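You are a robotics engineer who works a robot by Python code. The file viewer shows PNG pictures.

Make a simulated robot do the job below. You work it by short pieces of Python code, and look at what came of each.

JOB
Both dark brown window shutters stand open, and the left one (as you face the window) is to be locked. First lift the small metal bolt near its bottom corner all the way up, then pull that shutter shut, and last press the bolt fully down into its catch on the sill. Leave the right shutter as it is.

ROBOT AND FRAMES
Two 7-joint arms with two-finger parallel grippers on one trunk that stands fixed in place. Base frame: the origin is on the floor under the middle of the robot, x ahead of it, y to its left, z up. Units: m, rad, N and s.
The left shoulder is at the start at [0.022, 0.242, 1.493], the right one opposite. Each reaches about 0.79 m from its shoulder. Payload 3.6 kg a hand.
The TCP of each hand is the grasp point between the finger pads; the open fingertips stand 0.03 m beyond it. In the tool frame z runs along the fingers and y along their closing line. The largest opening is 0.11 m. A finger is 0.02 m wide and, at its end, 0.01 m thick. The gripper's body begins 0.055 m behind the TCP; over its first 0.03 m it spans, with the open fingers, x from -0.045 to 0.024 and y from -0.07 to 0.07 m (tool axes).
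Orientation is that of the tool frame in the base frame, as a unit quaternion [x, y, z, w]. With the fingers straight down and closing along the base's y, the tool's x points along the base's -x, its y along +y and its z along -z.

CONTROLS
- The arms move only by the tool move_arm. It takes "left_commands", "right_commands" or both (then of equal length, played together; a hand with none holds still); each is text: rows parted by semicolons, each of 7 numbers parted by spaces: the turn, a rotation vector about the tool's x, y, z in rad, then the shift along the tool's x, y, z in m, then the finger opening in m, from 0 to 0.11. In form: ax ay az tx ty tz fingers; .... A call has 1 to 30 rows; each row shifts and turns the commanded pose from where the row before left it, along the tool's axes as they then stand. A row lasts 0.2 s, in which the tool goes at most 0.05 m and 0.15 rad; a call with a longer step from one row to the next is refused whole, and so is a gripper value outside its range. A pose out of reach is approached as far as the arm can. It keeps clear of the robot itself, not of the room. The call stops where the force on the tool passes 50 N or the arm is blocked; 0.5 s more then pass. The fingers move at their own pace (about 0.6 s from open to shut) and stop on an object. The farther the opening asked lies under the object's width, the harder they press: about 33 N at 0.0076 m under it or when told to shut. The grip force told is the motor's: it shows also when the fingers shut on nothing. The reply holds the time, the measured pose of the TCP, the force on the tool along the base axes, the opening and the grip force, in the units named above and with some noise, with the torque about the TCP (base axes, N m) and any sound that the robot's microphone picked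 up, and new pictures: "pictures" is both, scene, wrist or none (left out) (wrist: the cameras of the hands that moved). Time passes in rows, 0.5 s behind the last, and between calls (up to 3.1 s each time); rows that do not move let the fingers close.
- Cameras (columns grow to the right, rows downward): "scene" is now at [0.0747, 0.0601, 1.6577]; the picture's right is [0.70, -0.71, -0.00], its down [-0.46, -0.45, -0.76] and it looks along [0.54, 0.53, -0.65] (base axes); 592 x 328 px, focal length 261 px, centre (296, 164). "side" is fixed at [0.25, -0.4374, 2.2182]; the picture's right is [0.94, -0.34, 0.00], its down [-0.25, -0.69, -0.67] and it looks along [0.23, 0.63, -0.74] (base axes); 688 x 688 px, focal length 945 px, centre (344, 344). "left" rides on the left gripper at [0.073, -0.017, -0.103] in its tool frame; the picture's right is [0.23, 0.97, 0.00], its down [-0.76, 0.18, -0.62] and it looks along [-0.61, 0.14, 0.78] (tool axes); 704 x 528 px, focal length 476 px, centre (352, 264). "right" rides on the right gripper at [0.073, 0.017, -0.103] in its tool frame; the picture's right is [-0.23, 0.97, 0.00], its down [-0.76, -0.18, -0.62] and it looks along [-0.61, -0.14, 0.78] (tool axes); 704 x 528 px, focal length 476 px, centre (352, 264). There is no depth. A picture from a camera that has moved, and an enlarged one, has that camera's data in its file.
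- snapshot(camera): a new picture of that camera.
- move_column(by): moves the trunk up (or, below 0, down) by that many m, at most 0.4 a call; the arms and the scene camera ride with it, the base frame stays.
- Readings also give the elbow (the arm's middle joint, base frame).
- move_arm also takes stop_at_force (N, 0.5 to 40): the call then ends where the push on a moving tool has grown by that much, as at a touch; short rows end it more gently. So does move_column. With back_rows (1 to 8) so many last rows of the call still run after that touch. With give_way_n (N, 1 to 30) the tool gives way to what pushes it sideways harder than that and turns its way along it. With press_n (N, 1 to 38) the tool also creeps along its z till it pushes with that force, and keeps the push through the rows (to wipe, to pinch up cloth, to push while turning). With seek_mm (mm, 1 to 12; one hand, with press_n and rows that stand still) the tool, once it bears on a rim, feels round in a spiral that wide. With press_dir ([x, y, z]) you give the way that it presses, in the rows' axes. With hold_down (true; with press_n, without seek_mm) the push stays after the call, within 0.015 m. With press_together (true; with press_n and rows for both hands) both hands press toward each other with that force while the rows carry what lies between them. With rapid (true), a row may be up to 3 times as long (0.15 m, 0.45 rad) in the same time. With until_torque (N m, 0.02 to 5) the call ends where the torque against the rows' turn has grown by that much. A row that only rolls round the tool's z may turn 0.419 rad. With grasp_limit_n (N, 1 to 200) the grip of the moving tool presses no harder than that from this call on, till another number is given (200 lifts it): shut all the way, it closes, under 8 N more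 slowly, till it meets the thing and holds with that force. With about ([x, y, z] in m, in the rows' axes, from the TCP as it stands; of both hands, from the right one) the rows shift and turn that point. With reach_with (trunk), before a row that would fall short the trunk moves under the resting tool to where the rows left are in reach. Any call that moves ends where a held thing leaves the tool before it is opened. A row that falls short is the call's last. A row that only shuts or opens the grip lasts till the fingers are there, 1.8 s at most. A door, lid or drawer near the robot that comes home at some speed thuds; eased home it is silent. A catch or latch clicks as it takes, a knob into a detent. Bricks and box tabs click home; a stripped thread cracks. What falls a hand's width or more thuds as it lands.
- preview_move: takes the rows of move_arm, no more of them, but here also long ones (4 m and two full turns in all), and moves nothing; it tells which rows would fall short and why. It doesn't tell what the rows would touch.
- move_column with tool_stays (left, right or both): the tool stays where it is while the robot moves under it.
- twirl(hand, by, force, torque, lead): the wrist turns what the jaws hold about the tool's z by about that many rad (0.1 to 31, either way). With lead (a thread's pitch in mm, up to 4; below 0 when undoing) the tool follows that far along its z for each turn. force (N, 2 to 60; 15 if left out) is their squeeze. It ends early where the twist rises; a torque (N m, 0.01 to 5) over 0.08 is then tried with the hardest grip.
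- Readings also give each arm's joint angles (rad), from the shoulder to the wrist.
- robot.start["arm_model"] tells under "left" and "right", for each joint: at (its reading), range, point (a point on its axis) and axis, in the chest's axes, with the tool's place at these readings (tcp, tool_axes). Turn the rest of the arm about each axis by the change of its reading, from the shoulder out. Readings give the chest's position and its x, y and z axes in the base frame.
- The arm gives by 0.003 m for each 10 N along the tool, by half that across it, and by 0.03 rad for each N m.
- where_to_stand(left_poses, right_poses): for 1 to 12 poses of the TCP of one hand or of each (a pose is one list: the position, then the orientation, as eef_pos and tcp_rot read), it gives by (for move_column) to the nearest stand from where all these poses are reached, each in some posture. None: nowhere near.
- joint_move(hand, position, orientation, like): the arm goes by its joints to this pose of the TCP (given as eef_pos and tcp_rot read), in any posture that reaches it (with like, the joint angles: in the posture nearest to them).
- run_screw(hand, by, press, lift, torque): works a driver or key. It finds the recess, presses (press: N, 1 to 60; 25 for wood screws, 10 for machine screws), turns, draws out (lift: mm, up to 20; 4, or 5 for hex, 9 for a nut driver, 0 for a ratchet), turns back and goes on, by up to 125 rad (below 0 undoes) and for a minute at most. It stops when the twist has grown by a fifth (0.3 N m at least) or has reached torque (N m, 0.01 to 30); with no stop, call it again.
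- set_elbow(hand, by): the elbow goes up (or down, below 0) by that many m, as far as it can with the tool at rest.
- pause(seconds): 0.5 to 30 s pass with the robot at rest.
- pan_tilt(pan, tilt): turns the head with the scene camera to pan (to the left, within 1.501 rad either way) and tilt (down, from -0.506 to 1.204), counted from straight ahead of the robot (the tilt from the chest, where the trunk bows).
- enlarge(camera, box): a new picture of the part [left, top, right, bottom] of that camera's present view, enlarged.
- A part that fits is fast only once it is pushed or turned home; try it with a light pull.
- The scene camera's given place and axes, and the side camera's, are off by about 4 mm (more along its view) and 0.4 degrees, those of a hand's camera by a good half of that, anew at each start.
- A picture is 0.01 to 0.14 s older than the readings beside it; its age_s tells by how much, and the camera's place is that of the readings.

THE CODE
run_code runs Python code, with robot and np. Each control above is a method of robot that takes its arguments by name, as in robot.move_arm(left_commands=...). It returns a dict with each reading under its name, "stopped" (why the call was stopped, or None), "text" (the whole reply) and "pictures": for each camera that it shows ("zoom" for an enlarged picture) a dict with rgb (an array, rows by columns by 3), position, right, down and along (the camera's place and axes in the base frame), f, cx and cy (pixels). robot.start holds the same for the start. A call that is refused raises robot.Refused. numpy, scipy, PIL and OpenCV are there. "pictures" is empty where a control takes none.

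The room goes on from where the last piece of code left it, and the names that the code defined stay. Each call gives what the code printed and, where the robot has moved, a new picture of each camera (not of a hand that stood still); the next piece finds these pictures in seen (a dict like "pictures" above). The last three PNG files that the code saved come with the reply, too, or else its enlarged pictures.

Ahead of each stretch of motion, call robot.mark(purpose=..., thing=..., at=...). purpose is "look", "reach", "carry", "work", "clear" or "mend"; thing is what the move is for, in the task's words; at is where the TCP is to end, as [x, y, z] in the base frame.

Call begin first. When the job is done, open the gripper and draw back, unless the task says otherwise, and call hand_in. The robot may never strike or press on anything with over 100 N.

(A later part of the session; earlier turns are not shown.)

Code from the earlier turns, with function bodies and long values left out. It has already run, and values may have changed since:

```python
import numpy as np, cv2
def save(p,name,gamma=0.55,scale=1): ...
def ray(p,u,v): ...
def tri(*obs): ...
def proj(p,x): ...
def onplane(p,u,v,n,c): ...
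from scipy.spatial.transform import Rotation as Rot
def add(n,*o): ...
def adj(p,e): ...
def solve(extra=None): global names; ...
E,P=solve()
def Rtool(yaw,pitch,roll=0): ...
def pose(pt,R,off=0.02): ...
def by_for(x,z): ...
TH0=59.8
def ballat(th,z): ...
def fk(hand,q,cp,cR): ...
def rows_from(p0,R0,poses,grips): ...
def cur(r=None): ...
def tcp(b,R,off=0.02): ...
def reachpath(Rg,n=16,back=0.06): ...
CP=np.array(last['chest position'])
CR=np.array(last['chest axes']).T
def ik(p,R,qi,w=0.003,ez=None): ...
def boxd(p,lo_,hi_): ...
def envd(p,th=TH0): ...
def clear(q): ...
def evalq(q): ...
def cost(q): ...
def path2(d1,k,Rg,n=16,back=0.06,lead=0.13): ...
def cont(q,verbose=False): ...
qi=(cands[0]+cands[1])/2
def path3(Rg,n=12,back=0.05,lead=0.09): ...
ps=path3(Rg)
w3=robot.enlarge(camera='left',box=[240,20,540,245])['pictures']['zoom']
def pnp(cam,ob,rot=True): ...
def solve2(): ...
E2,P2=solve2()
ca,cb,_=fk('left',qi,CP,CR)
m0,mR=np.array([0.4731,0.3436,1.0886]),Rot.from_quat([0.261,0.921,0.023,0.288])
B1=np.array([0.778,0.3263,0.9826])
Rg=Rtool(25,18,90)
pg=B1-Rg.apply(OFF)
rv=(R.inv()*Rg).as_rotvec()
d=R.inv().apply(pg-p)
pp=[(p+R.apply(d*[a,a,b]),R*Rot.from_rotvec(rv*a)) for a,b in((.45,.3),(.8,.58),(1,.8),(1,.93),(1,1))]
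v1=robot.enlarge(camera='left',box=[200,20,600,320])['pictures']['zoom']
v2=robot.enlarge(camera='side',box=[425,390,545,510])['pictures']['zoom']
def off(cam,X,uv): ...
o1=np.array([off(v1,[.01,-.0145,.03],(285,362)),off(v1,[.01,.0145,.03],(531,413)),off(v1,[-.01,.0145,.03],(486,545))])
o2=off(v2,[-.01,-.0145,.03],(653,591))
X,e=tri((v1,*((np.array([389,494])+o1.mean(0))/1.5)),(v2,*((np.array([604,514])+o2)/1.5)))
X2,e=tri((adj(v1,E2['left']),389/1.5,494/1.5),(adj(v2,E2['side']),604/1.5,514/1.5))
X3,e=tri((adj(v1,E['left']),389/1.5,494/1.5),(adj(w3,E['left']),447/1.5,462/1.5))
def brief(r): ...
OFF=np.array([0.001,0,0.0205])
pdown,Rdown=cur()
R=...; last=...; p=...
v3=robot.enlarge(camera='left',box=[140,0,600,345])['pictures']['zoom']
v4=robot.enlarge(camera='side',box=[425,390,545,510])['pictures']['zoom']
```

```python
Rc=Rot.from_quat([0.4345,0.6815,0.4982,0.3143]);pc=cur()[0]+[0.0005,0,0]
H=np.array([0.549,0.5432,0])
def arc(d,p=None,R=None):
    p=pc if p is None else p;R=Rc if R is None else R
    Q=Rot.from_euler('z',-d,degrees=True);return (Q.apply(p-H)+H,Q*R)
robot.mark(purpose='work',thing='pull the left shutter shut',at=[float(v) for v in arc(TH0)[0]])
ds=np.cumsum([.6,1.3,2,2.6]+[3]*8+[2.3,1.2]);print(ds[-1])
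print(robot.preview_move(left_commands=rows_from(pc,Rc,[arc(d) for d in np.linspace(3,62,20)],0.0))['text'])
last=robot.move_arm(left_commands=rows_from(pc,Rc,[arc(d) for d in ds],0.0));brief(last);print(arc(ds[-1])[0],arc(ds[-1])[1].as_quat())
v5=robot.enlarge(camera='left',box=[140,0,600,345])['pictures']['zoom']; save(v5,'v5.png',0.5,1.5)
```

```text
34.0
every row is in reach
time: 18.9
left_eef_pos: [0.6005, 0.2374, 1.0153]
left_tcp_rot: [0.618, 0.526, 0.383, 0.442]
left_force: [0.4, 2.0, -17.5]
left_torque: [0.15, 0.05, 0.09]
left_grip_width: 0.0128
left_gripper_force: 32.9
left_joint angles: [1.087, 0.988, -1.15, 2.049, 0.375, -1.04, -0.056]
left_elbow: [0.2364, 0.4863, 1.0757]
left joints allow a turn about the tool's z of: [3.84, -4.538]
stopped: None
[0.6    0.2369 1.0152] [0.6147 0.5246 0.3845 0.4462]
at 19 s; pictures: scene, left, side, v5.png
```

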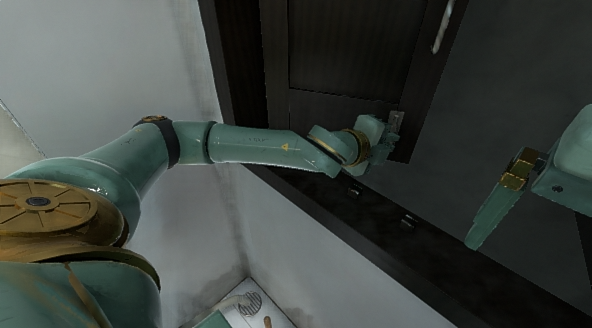

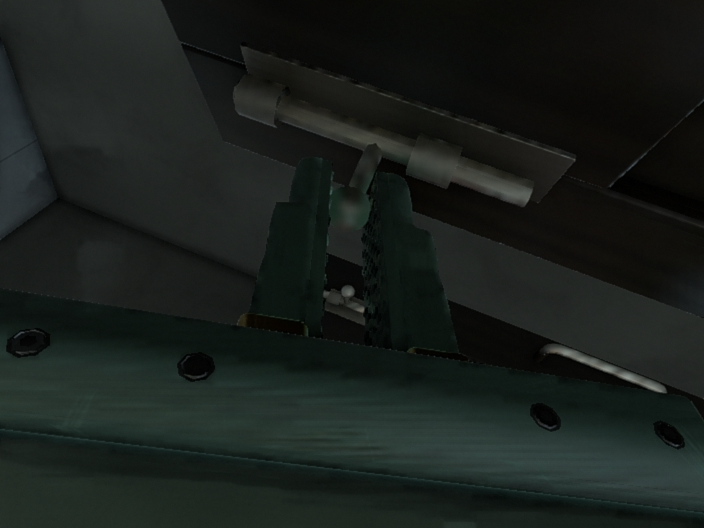

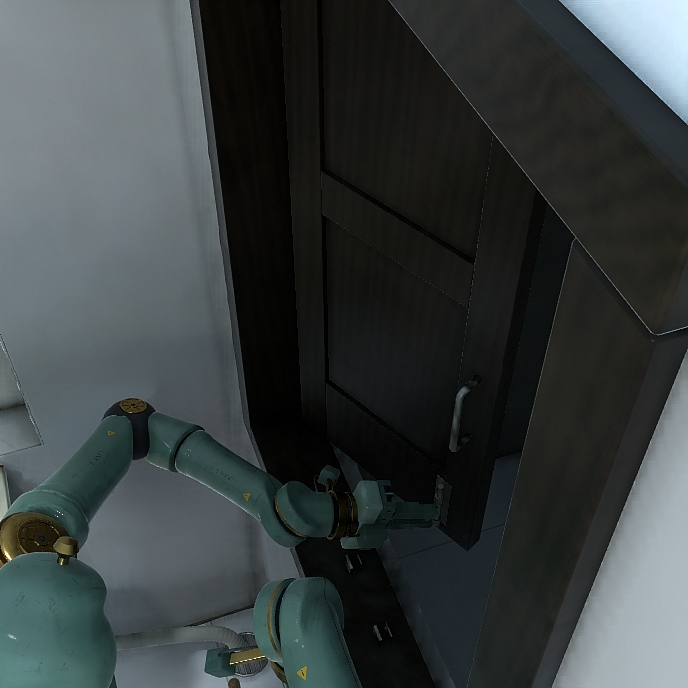

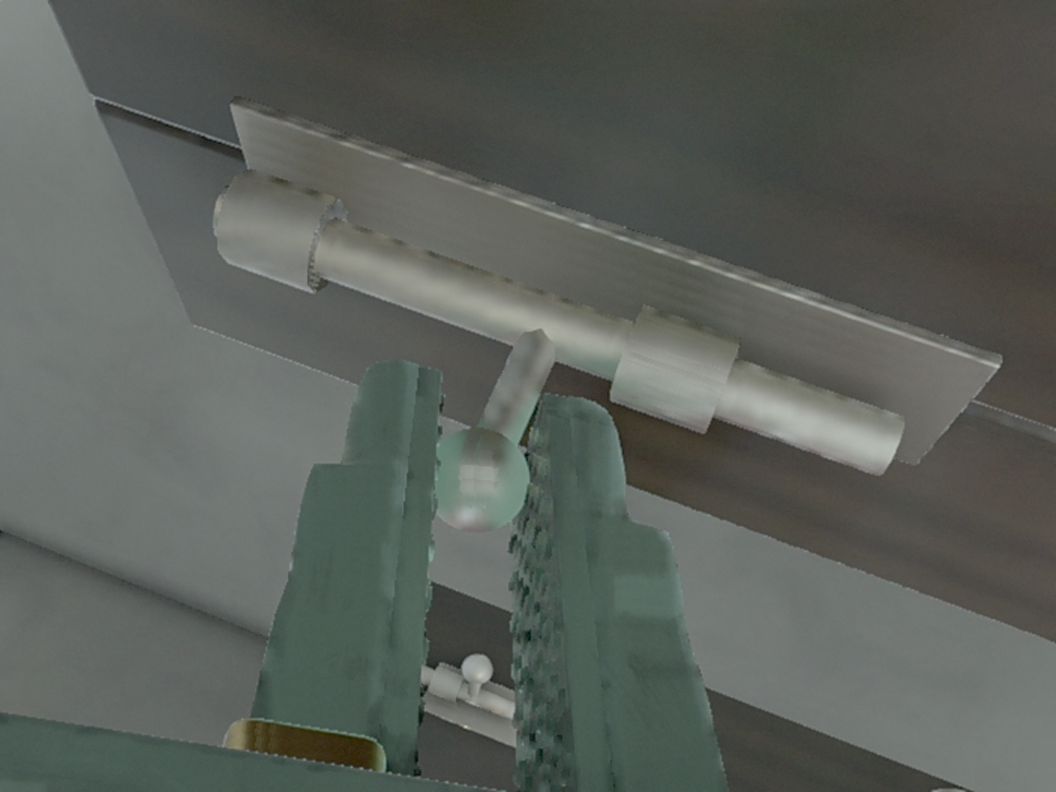

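```python
ds2=34+np.cumsum([1,2,2.7,3,3,3,2.8,2.3,1.7,1.0,0.5]);print(ds2[-1])
dz=np.minimum(np.arange(1,12)*0.0005,0.0024)
pp=[(arc(d)[0]-[0,0,h],arc(d)[1]) for d,h in zip(ds2,dz)]
last=robot.move_arm(left_commands=rows_from(*arc(34),pp,0.0));brief(last);print(pp[-1][0],pp[-1][1].as_quat())
v6=robot.enlarge(camera='left',box=[100,0,600,375])['pictures']['zoom']; save(v6,'v6.png',0.5,1.5)
v7=robot.enlarge(camera='side',box=[290,480,430,620])['pictures']['zoom']; save(v7,'v7.png',0.5,1.5)
```

```text
57.0
time: 21.6
left_eef_pos: [0.4791, 0.2409, 1.0164]
left_tcp_rot: [0.706, 0.391, 0.288, 0.515]
left_force: [1.5, 2.4, -9.2]
left_torque: [-0.02, -0.01, 0.12]
left_grip_width: 0.0127
left_gripper_force: 33.3
left_joint angles: [0.922, 1.417, -1.15, 2.346, 0.138, -0.45, -0.166]
left_elbow: [0.1326, 0.5482, 1.136]
left joints allow a turn about the tool's z of: [3.491, -4.363]
stopped: None
[0.4763 0.2413 1.0128] [0.707  0.3915 0.2878 0.5139]
at 22 s; pictures: scene, left, side, v6.png, v7.png
```

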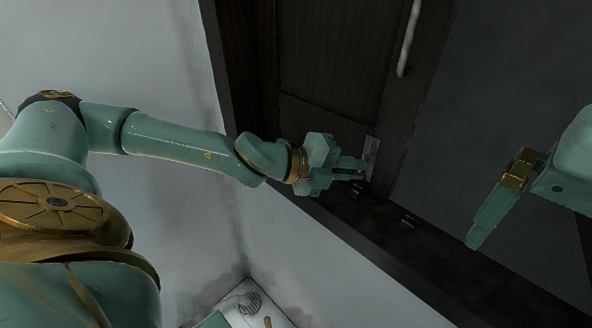

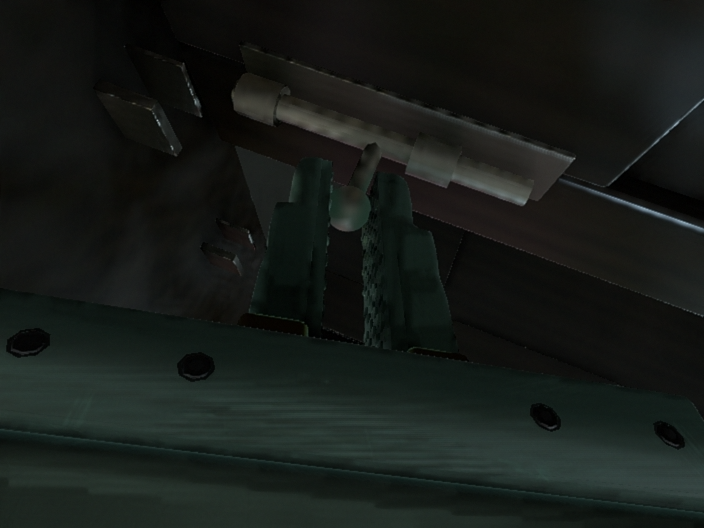

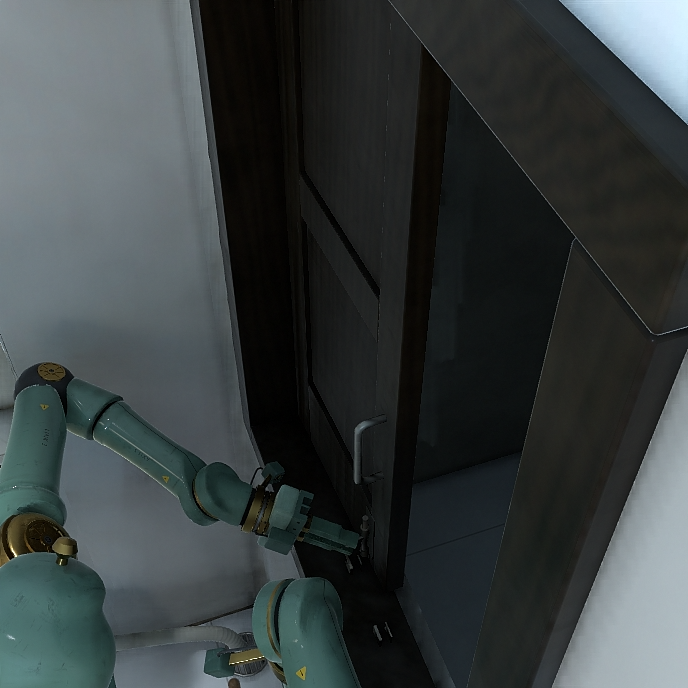

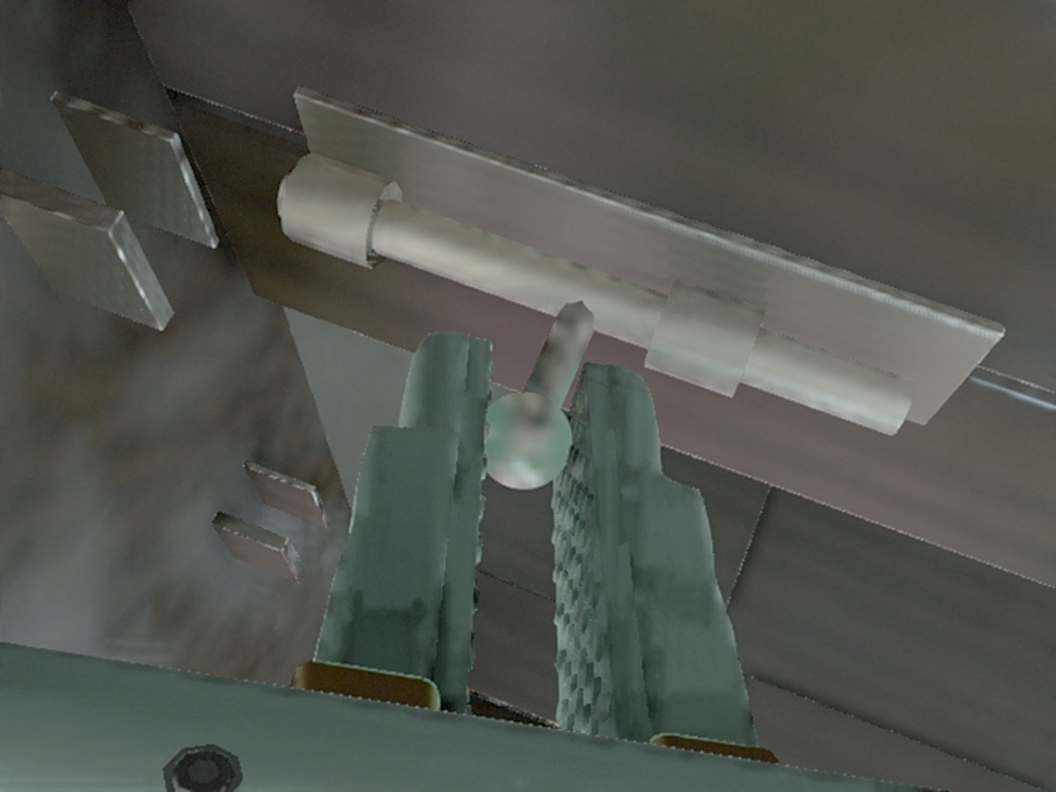

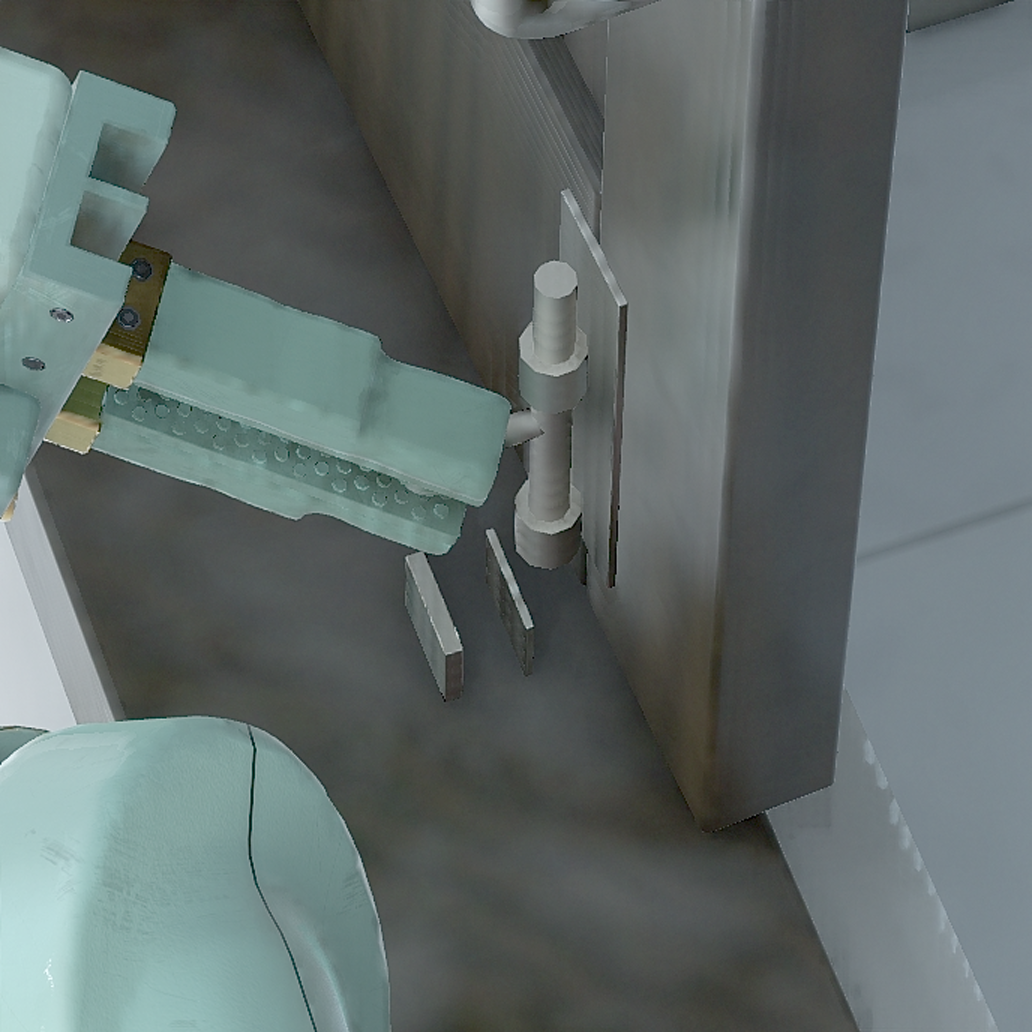

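```python
ds3=57+np.cumsum([.4,.5,.5,.4,.35]+[.3]*8)
p57=pp[-1]
pp3=[(arc(d)[0]-[0,0,0.0024+0.0008*min(1,(d-57)/2)],arc(d)[1]) for d in ds3]
last=robot.move_arm(left_commands=rows_from(*p57,pp3,0.0),stop_at_force=10);brief(last)
v8=robot.enlarge(camera='left',box=[100,0,600,375])['pictures']['zoom']; save(v8,'v8.png',0.5,1.5)
v9=robot.enlarge(camera='side',box=[290,480,430,620])['pictures']['zoom']; save(v9,'v9.png',0.5,1.5)
```

```text
time: 24.2
left_eef_pos: [0.4637, 0.2444, 1.0168]
left_tcp_rot: [0.716, 0.372, 0.276, 0.522]
left_force: [7.0, -1.1, -8.9]
left_torque: [0.0, -0.03, 0.11]
left_grip_width: 0.0127
left_gripper_force: 33.0
left_joint angles: [0.883, 1.478, -1.136, 2.363, 0.044, -0.351, -0.138]
left_elbow: [0.1164, 0.5496, 1.1471]
left joints allow a turn about the tool's z of: [2.967, -4.363]
stopped in row 11 (left hand): the force on the tool changed by as much as was asked; the commanded pose now lies on the row's line, as far along as the tool got
stopped: stopped in row 11 (left hand): the force on the tool changed by as much as was asked; the commanded pose now lies on the row's line, as far along as the tool got
at 24 s; pictures: scene, left, side, v8.png, v9.png
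```

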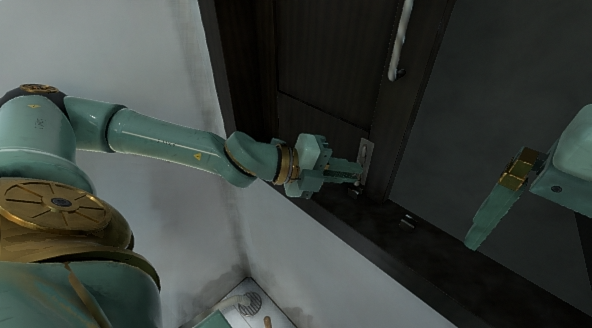

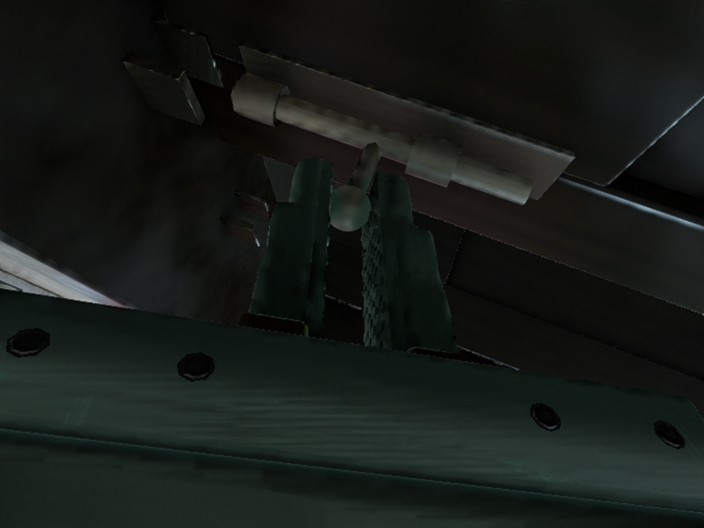

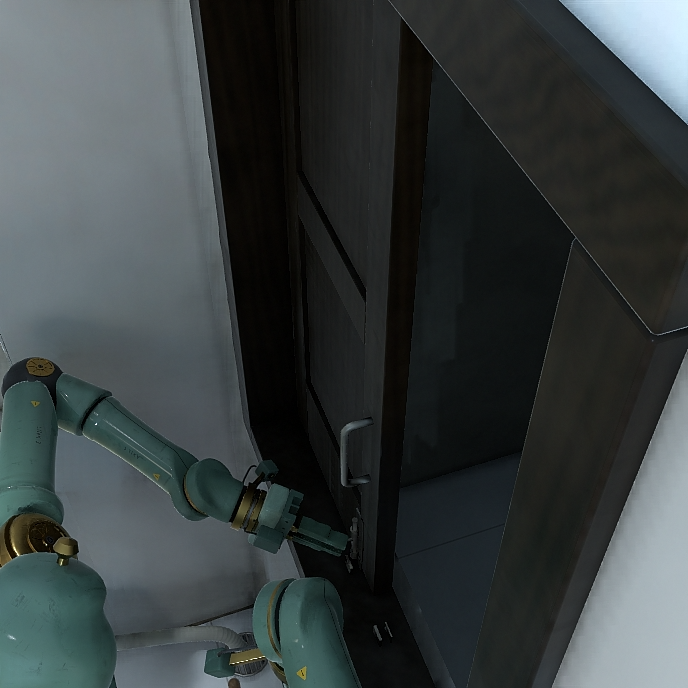

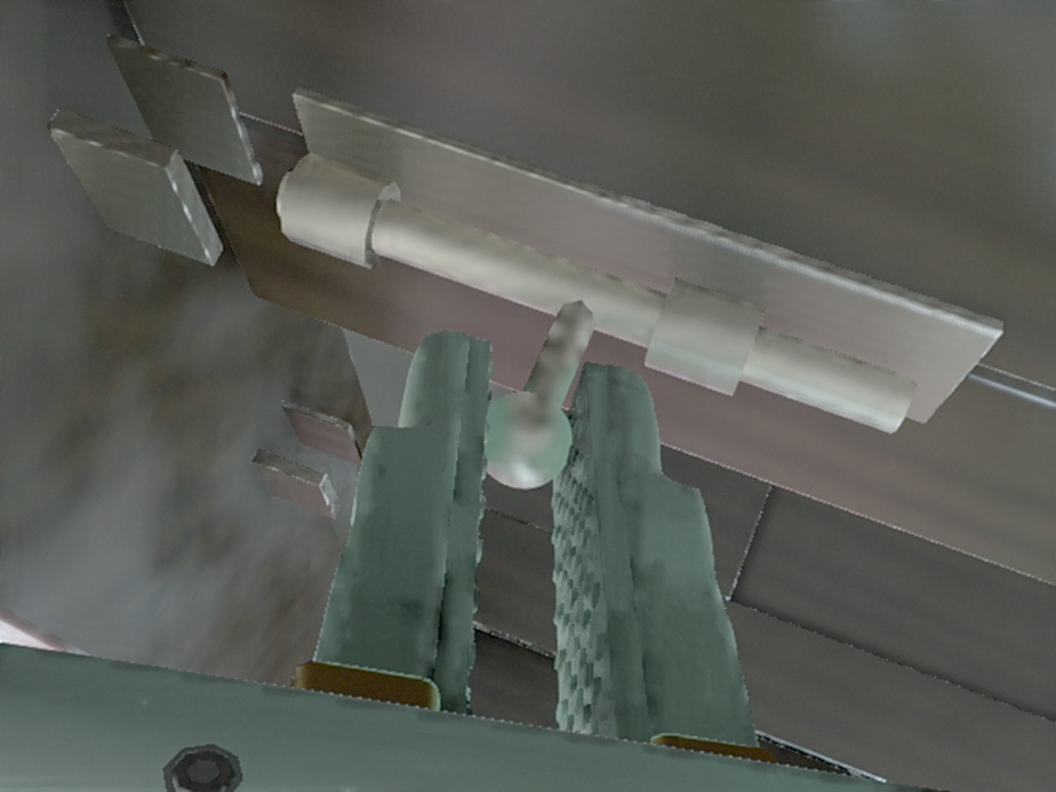

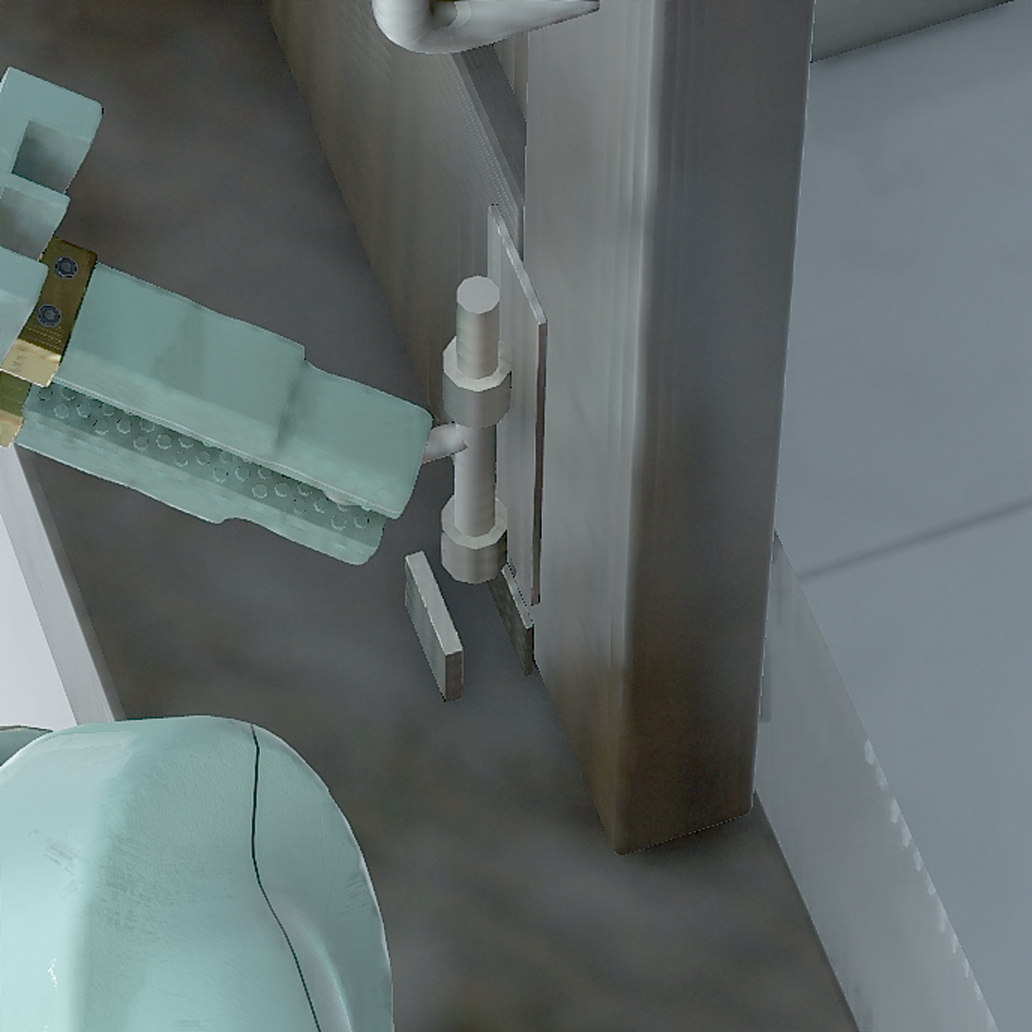

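```python
p,R=cur();pup=p.copy();Rk=arc(60)[1]
robot.mark(purpose='work',thing='press the bolt fully down into its catch',at=[float(v) for v in p-[0,0,0.028]])
hs=np.cumsum([.003,.004,.004,.004,.004,.003,.003]+[.002]*8)
last=robot.move_arm(left_commands=rows_from(p,Rk,[(p-[0,0,h],Rk) for h in hs],0.0),stop_at_force=24);brief(last);print(cur()[0]-pup)
u1=robot.enlarge(camera='left',box=[200,20,600,320])['pictures']['zoom']; save(u1,'u1.png',0.5,1.5)
u2=robot.enlarge(camera='side',box=[290,480,430,620])['pictures']['zoom']; save(u2,'u2.png',0.5,1.5)
```

```text
time: 27.8
left_eef_pos: [0.4639, 0.2455, 0.9897]
left_tcp_rot: [0.715, 0.368, 0.277, 0.527]
left_force: [1.3, 1.4, -0.5]
left_torque: [0.01, -0.21, -0.01]
left_grip_width: 0.0128
left_gripper_force: 33.1
left_joint angles: [0.752, 1.44, -1.086, 2.311, -0.202, -0.319, 0.019]
left_elbow: [0.1231, 0.5496, 1.1355]
left joints allow a turn about the tool's z of: [3.316, -4.538]
stopped in row 15 (left hand): the force on the tool changed by as much as was asked; the commanded pose now lies on the row's line, as far along as the tool got
stopped: stopped in row 15 (left hand): the force on the tool changed by as much as was asked; the commanded pose now lies on the row's line, as far along as the tool got
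[ 0.0002  0.0011 -0.0271]
at 28 s; pictures: scene, left, side, u1.png, u2.png
```

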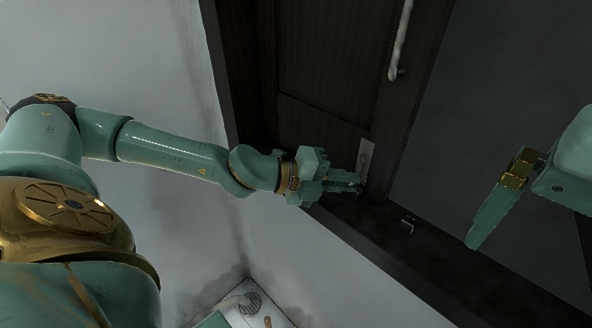

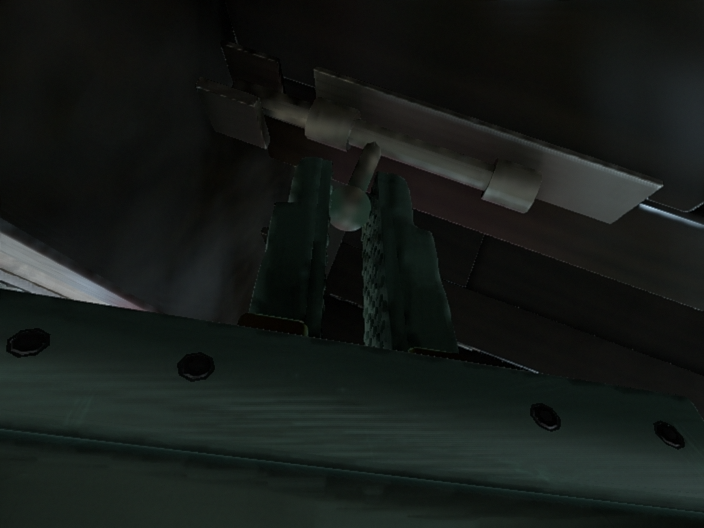

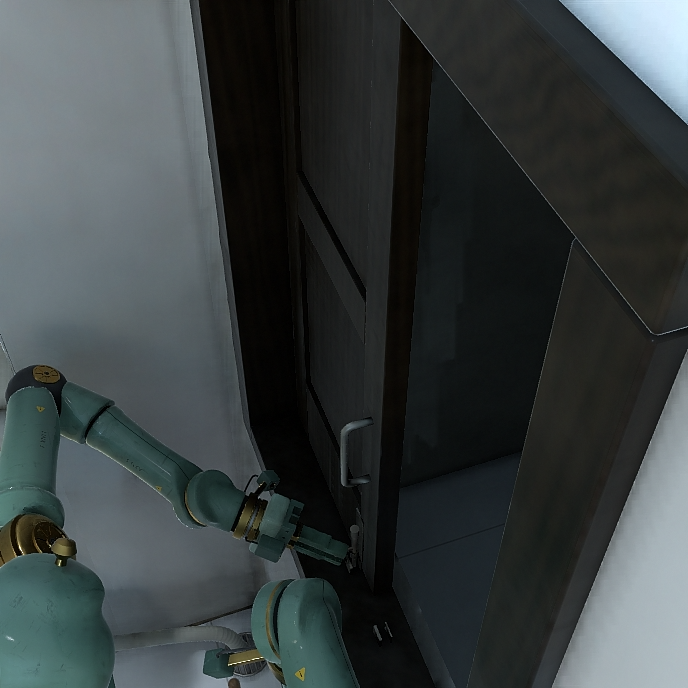

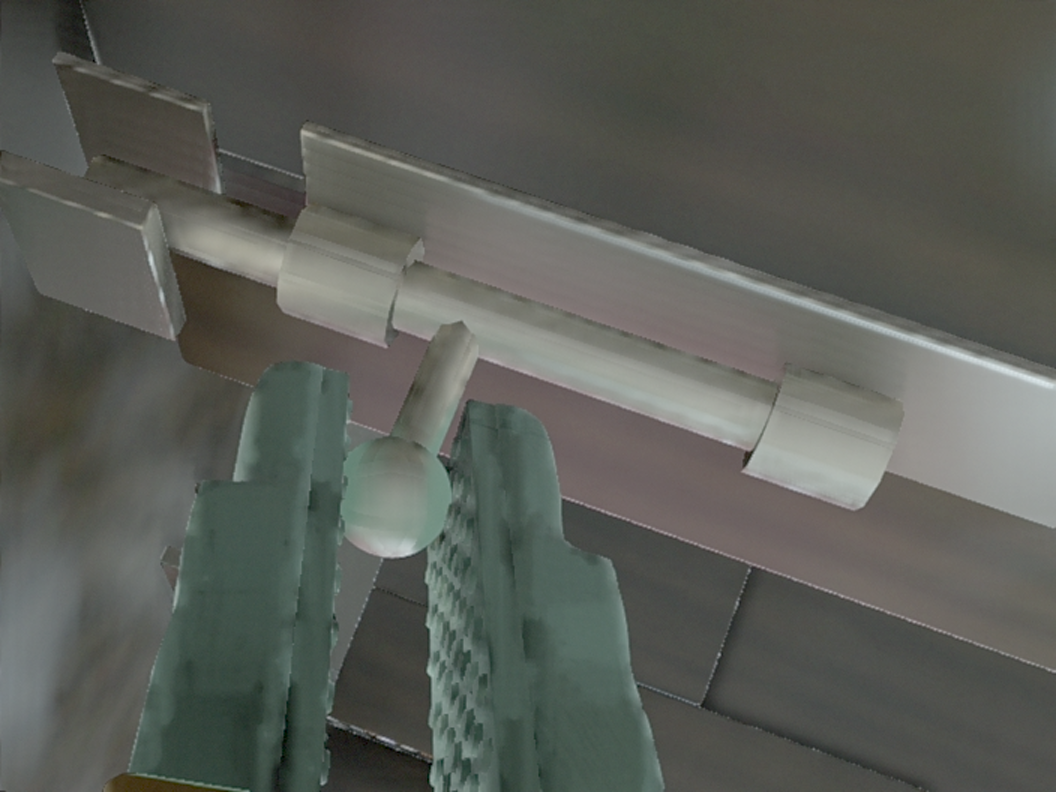

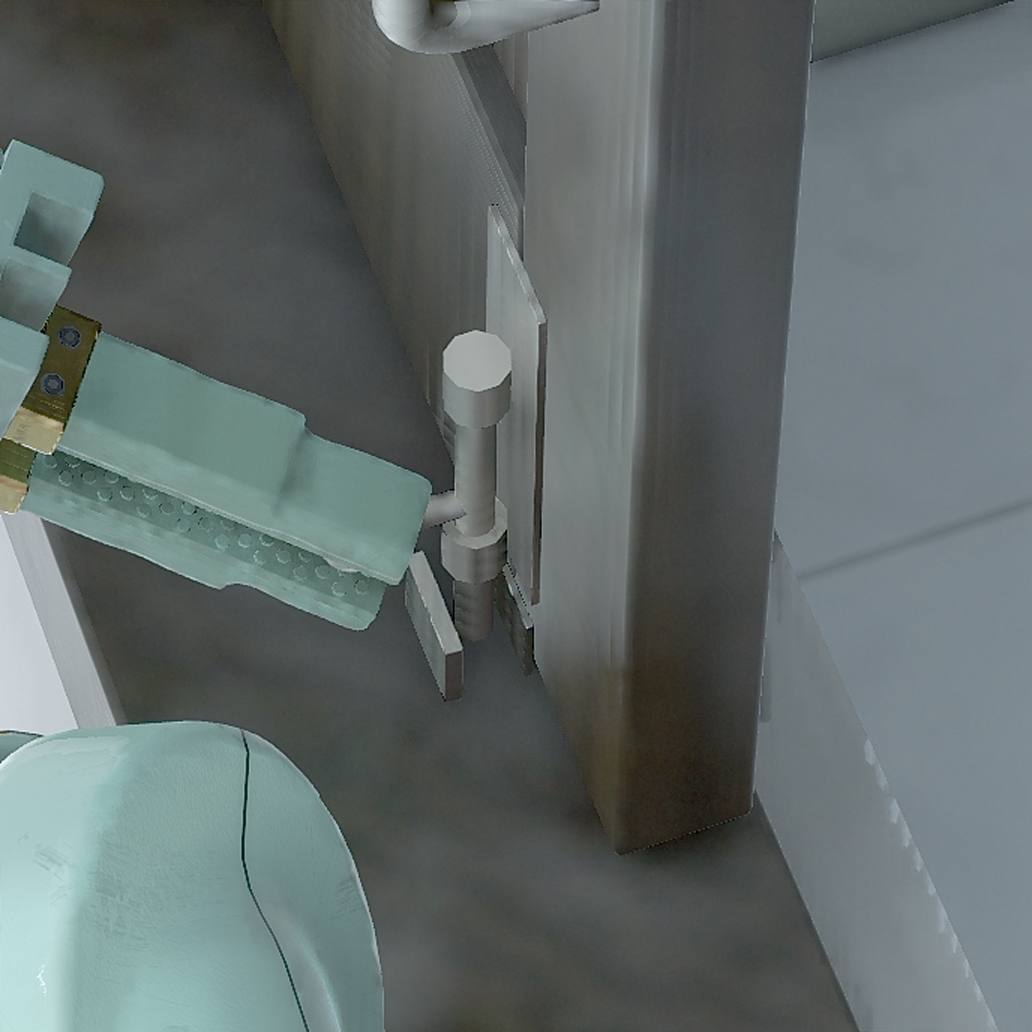

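```python
p,R=cur()
robot.mark(purpose='work',thing='press the bolt fully down into its catch',at=[float(v) for v in p-[0,0,0.002]])
last=robot.move_arm(left_commands=rows_from(p,Rk,[(p-[0,0,h],Rk) for h in (.0015,.003,.004)],0.0));brief(last);print(cur()[0]-pup)
u3=robot.enlarge(camera='left',box=[200,20,600,320])['pictures']['zoom']; save(u3,'u3.png',0.5,1.5)
p,R=cur()
for dv in ([-.08,.07,.05],[-.08,.09,.03],[-.09,.11,.02],[-.1,.12,.0]):
    print(dv,robot.preview_move(left_commands=rows_from(p,Rk,[(p+np.array(dv)*s,Rk) for s in np.linspace(0,1,7)[1:]],0.04))['text'])
```

```text
time: 28.6
left_eef_pos: [0.4642, 0.2455, 0.989]
left_tcp_rot: [0.714, 0.37, 0.276, 0.526]
left_force: [4.6, 3.0, 5.1]
left_torque: [-0.06, -0.26, 0.05]
left_grip_width: 0.0127
left_gripper_force: 32.7
left_joint angles: [0.747, 1.436, -1.087, 2.311, -0.201, -0.325, 0.017]
left_elbow: [0.1213, 0.5462, 1.1302]
left joints allow a turn about the tool's z of: [3.316, -4.538]
stopped: None
[ 0.0005  0.0011 -0.0278]
[-0.08, 0.07, 0.05] every row is in reach
[-0.08, 0.09, 0.03] every row is in reach
[-0.09, 0.11, 0.02] every row is in reach
[-0.1, 0.12, 0.0] every row is in reach
at 29 s; pictures: scene, side, u3.png
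```

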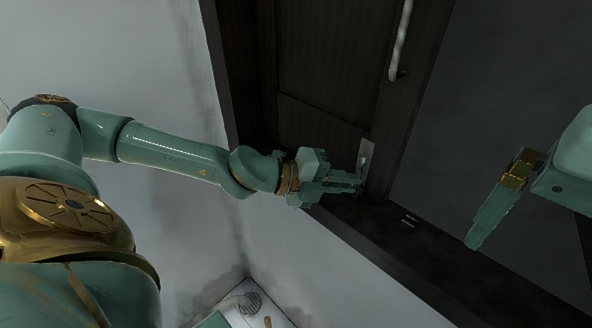

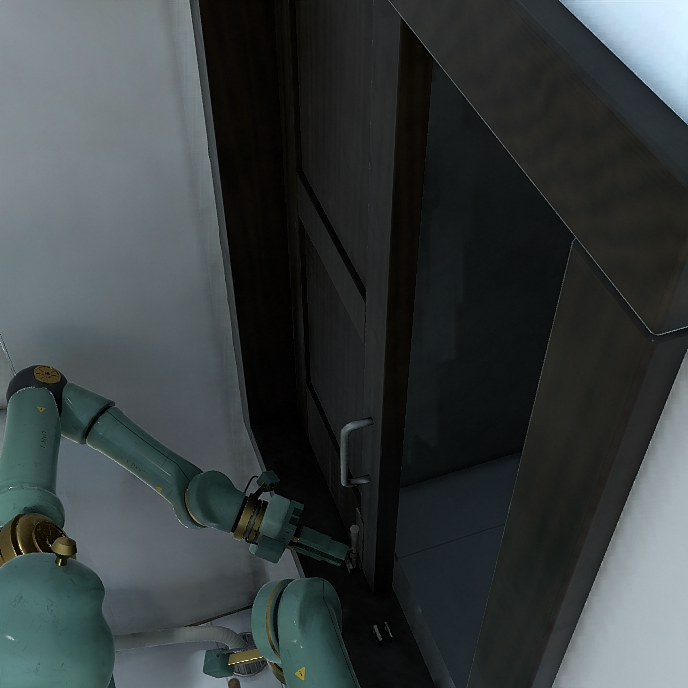

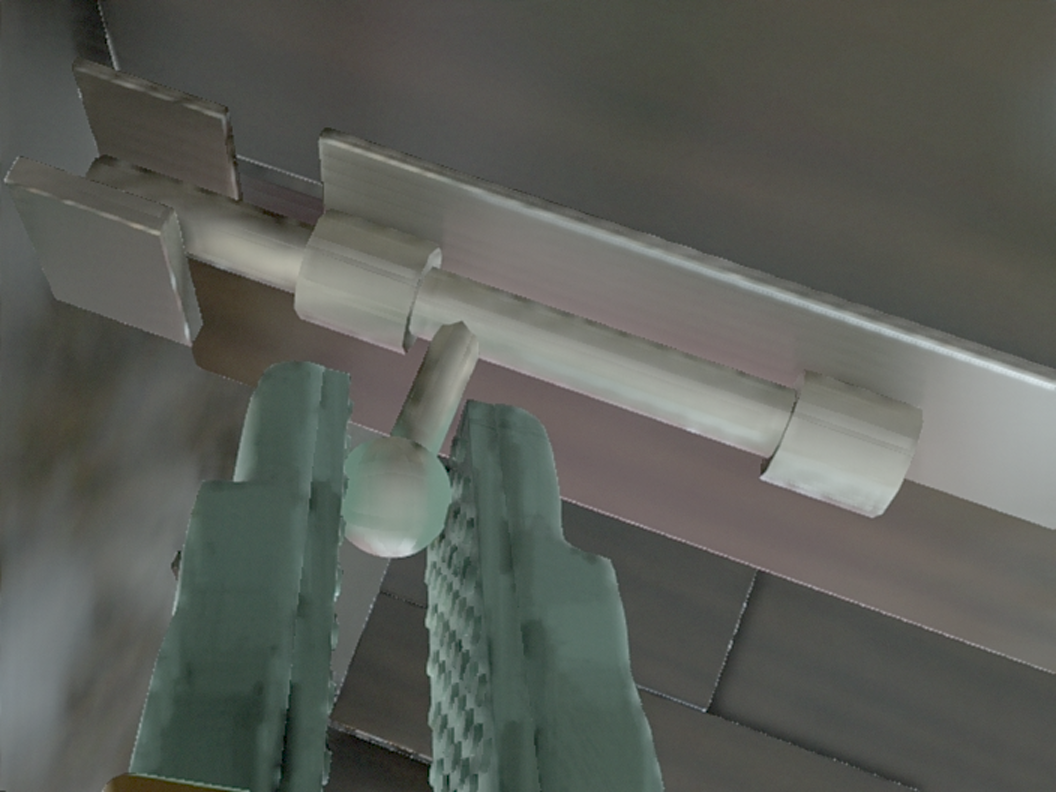

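```python
p,R=cur();zb=-Rk.apply([0,0,1])
pts=[p+zb*d+np.array([0,.03,.01])*max(0,(d-.03)/.09)**1.5 for d in (.006,.018,.035,.055,.077,.097,.112,.12)]
rows='0 0 0 0 0 0 0.028; '+rows_from(p,Rk,[(x,Rk) for x in pts],[.028,.028,.028,.04,.05,.06,.06,.06])
print(robot.preview_move(left_commands=rows)['text'])
robot.mark(purpose='clear',thing='bolt of the left shutter',at=[float(v) for v in pts[-1]])
last=robot.move_arm(left_commands=rows);brief(last)
u4=robot.enlarge(camera='side',box=[290,480,430,620])['pictures']['zoom']; save(u4,'u4.png',0.5,1.5)
u5=robot.enlarge(camera='left',box=[190,20,530,275])['pictures']['zoom']; save(u5,'u5.png',0.5,1.5)
u6=robot.snapshot(camera='scene')['pictures']['scene']; save(u6,'u6.png',0.5,2)
print('right shutter knob expected at',2*proj(adj(u6,E2['scene']),P2['Rball']))
```

```text
every row is in reach
time: 32.1
left_eef_pos: [0.3667, 0.3405, 1.0285]
left_tcp_rot: [0.719, 0.37, 0.271, 0.523]
left_force: [-0.3, 0.8, -0.6]
left_torque: [-0.01, -0.02, 0.02]
left_grip_width: 0.0594
left_gripper_force: 0.0
left_joint angles: [0.707, 2.021, -1.258, 2.419, -1.841, -0.464, 1.806]
left_elbow: [0.022, 0.5381, 1.2787]
left joints allow a turn about the tool's z of: [5.585, -1.222]
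stopped: None
right shutter knob expected at [1126.3138  333.0469]
at 32 s; pictures: scene, left, side, u4.png, u5.png, u6.png
```

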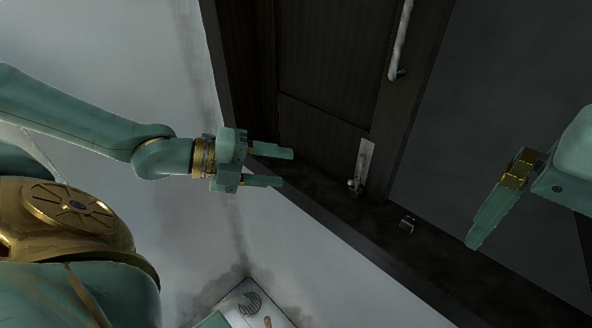

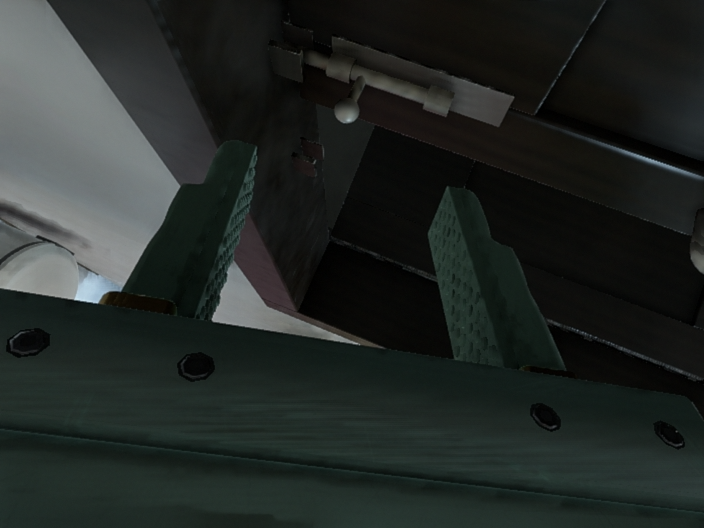

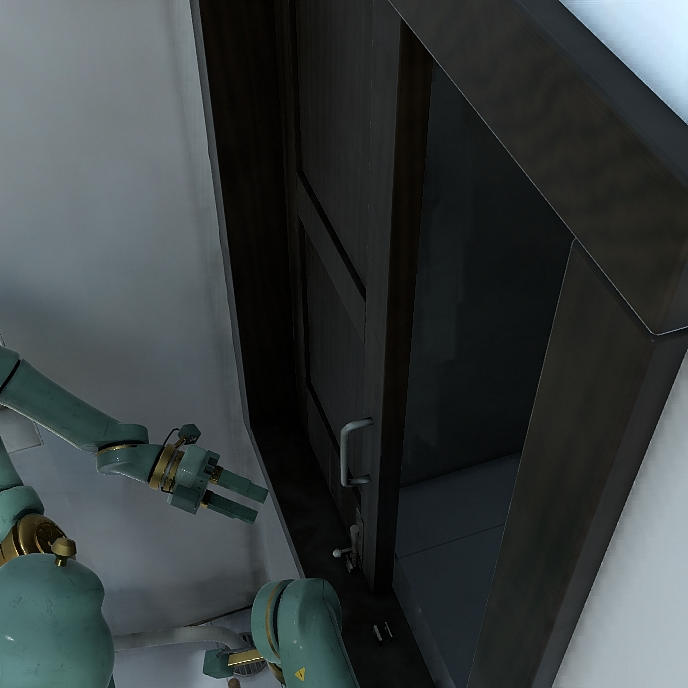

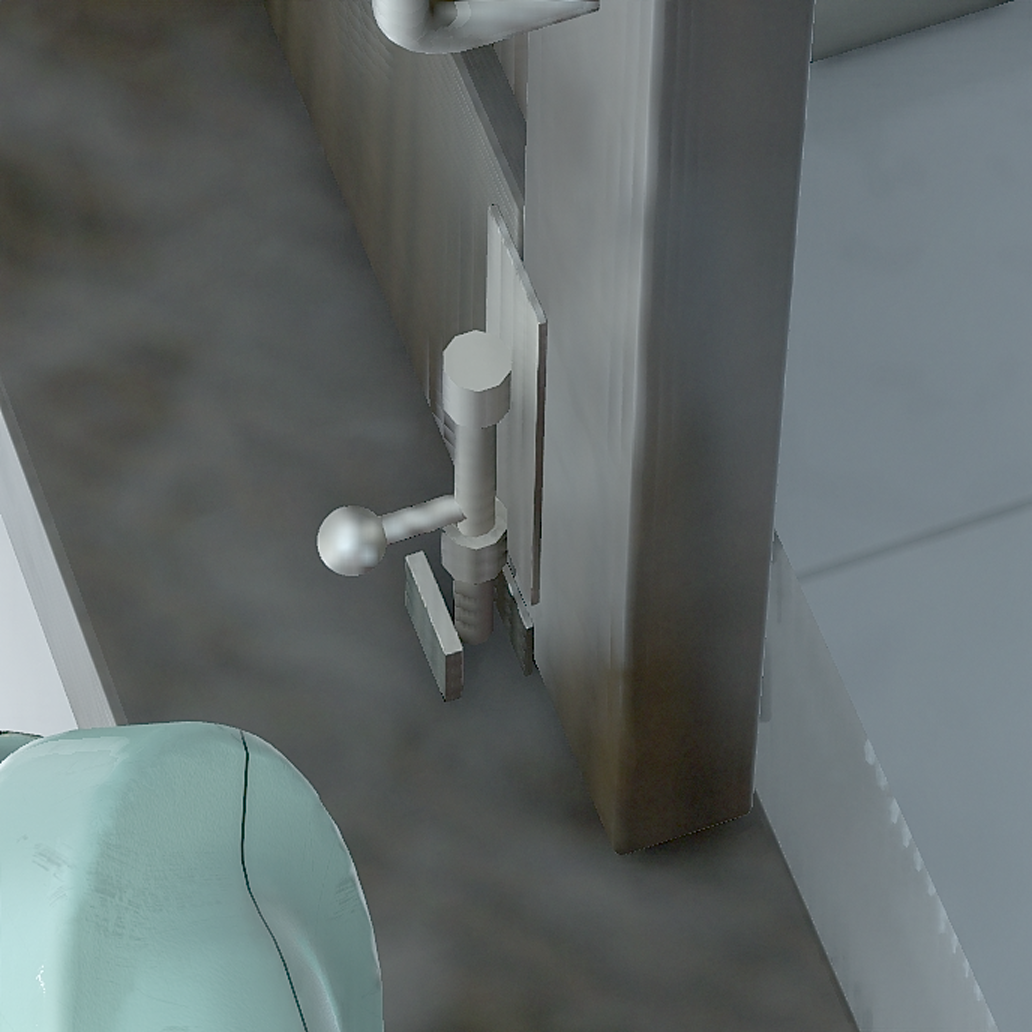

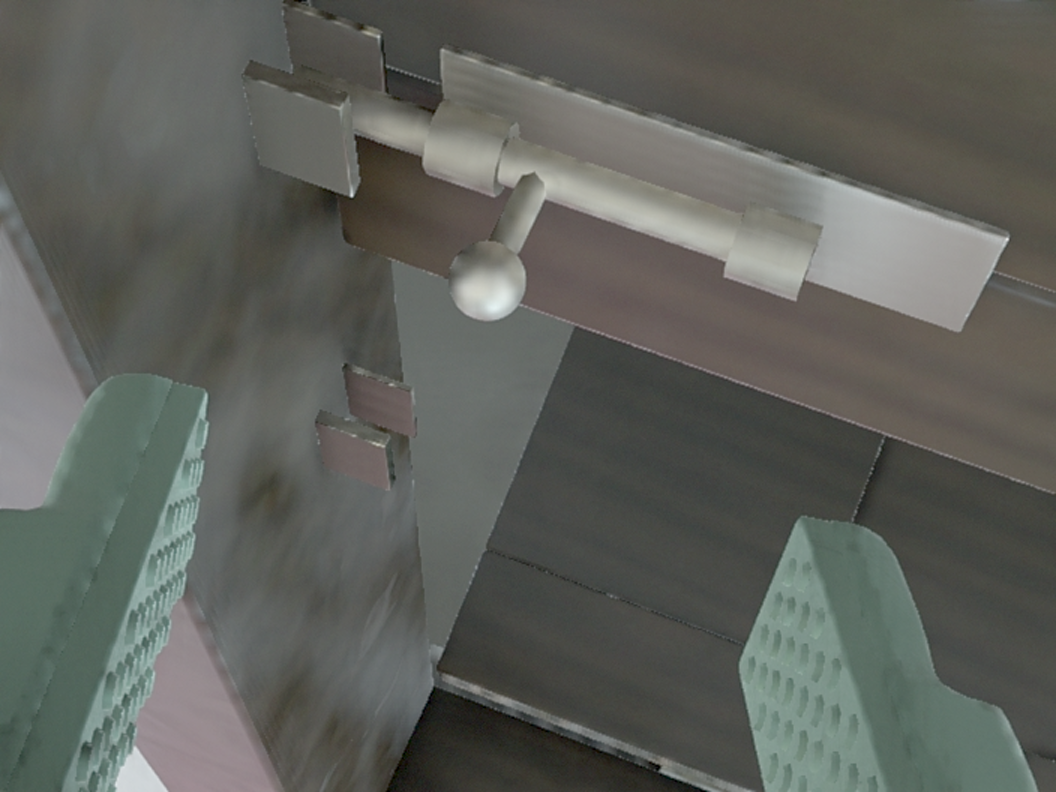

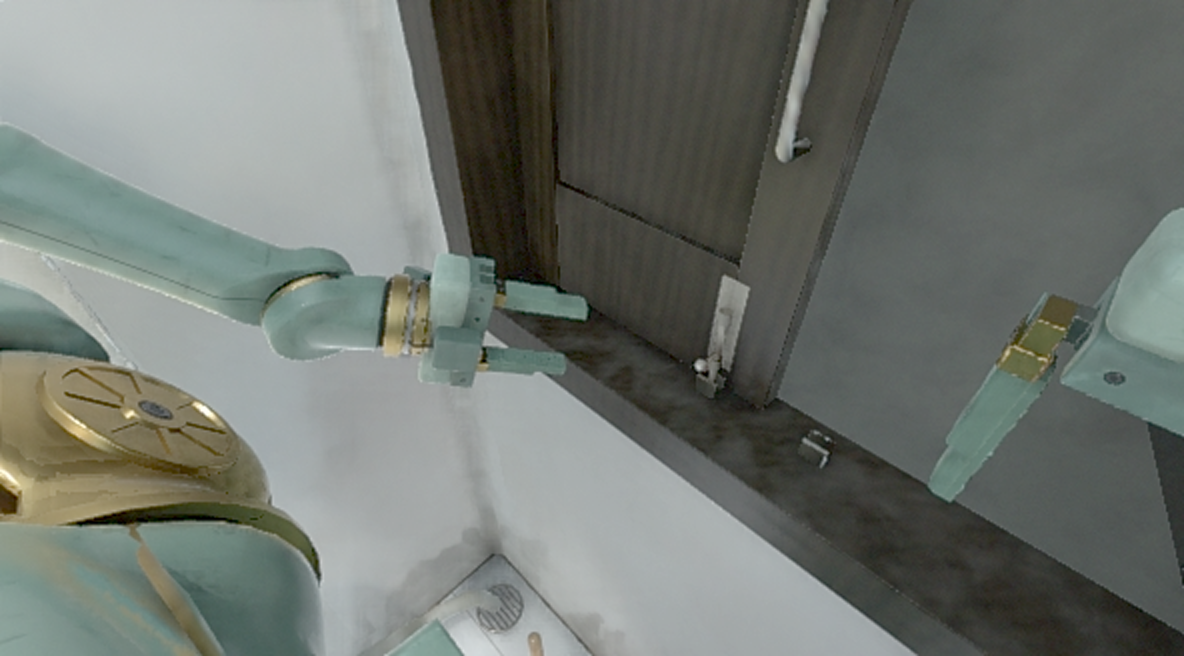

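Request:
hand_in()

```text
Handed in.
```

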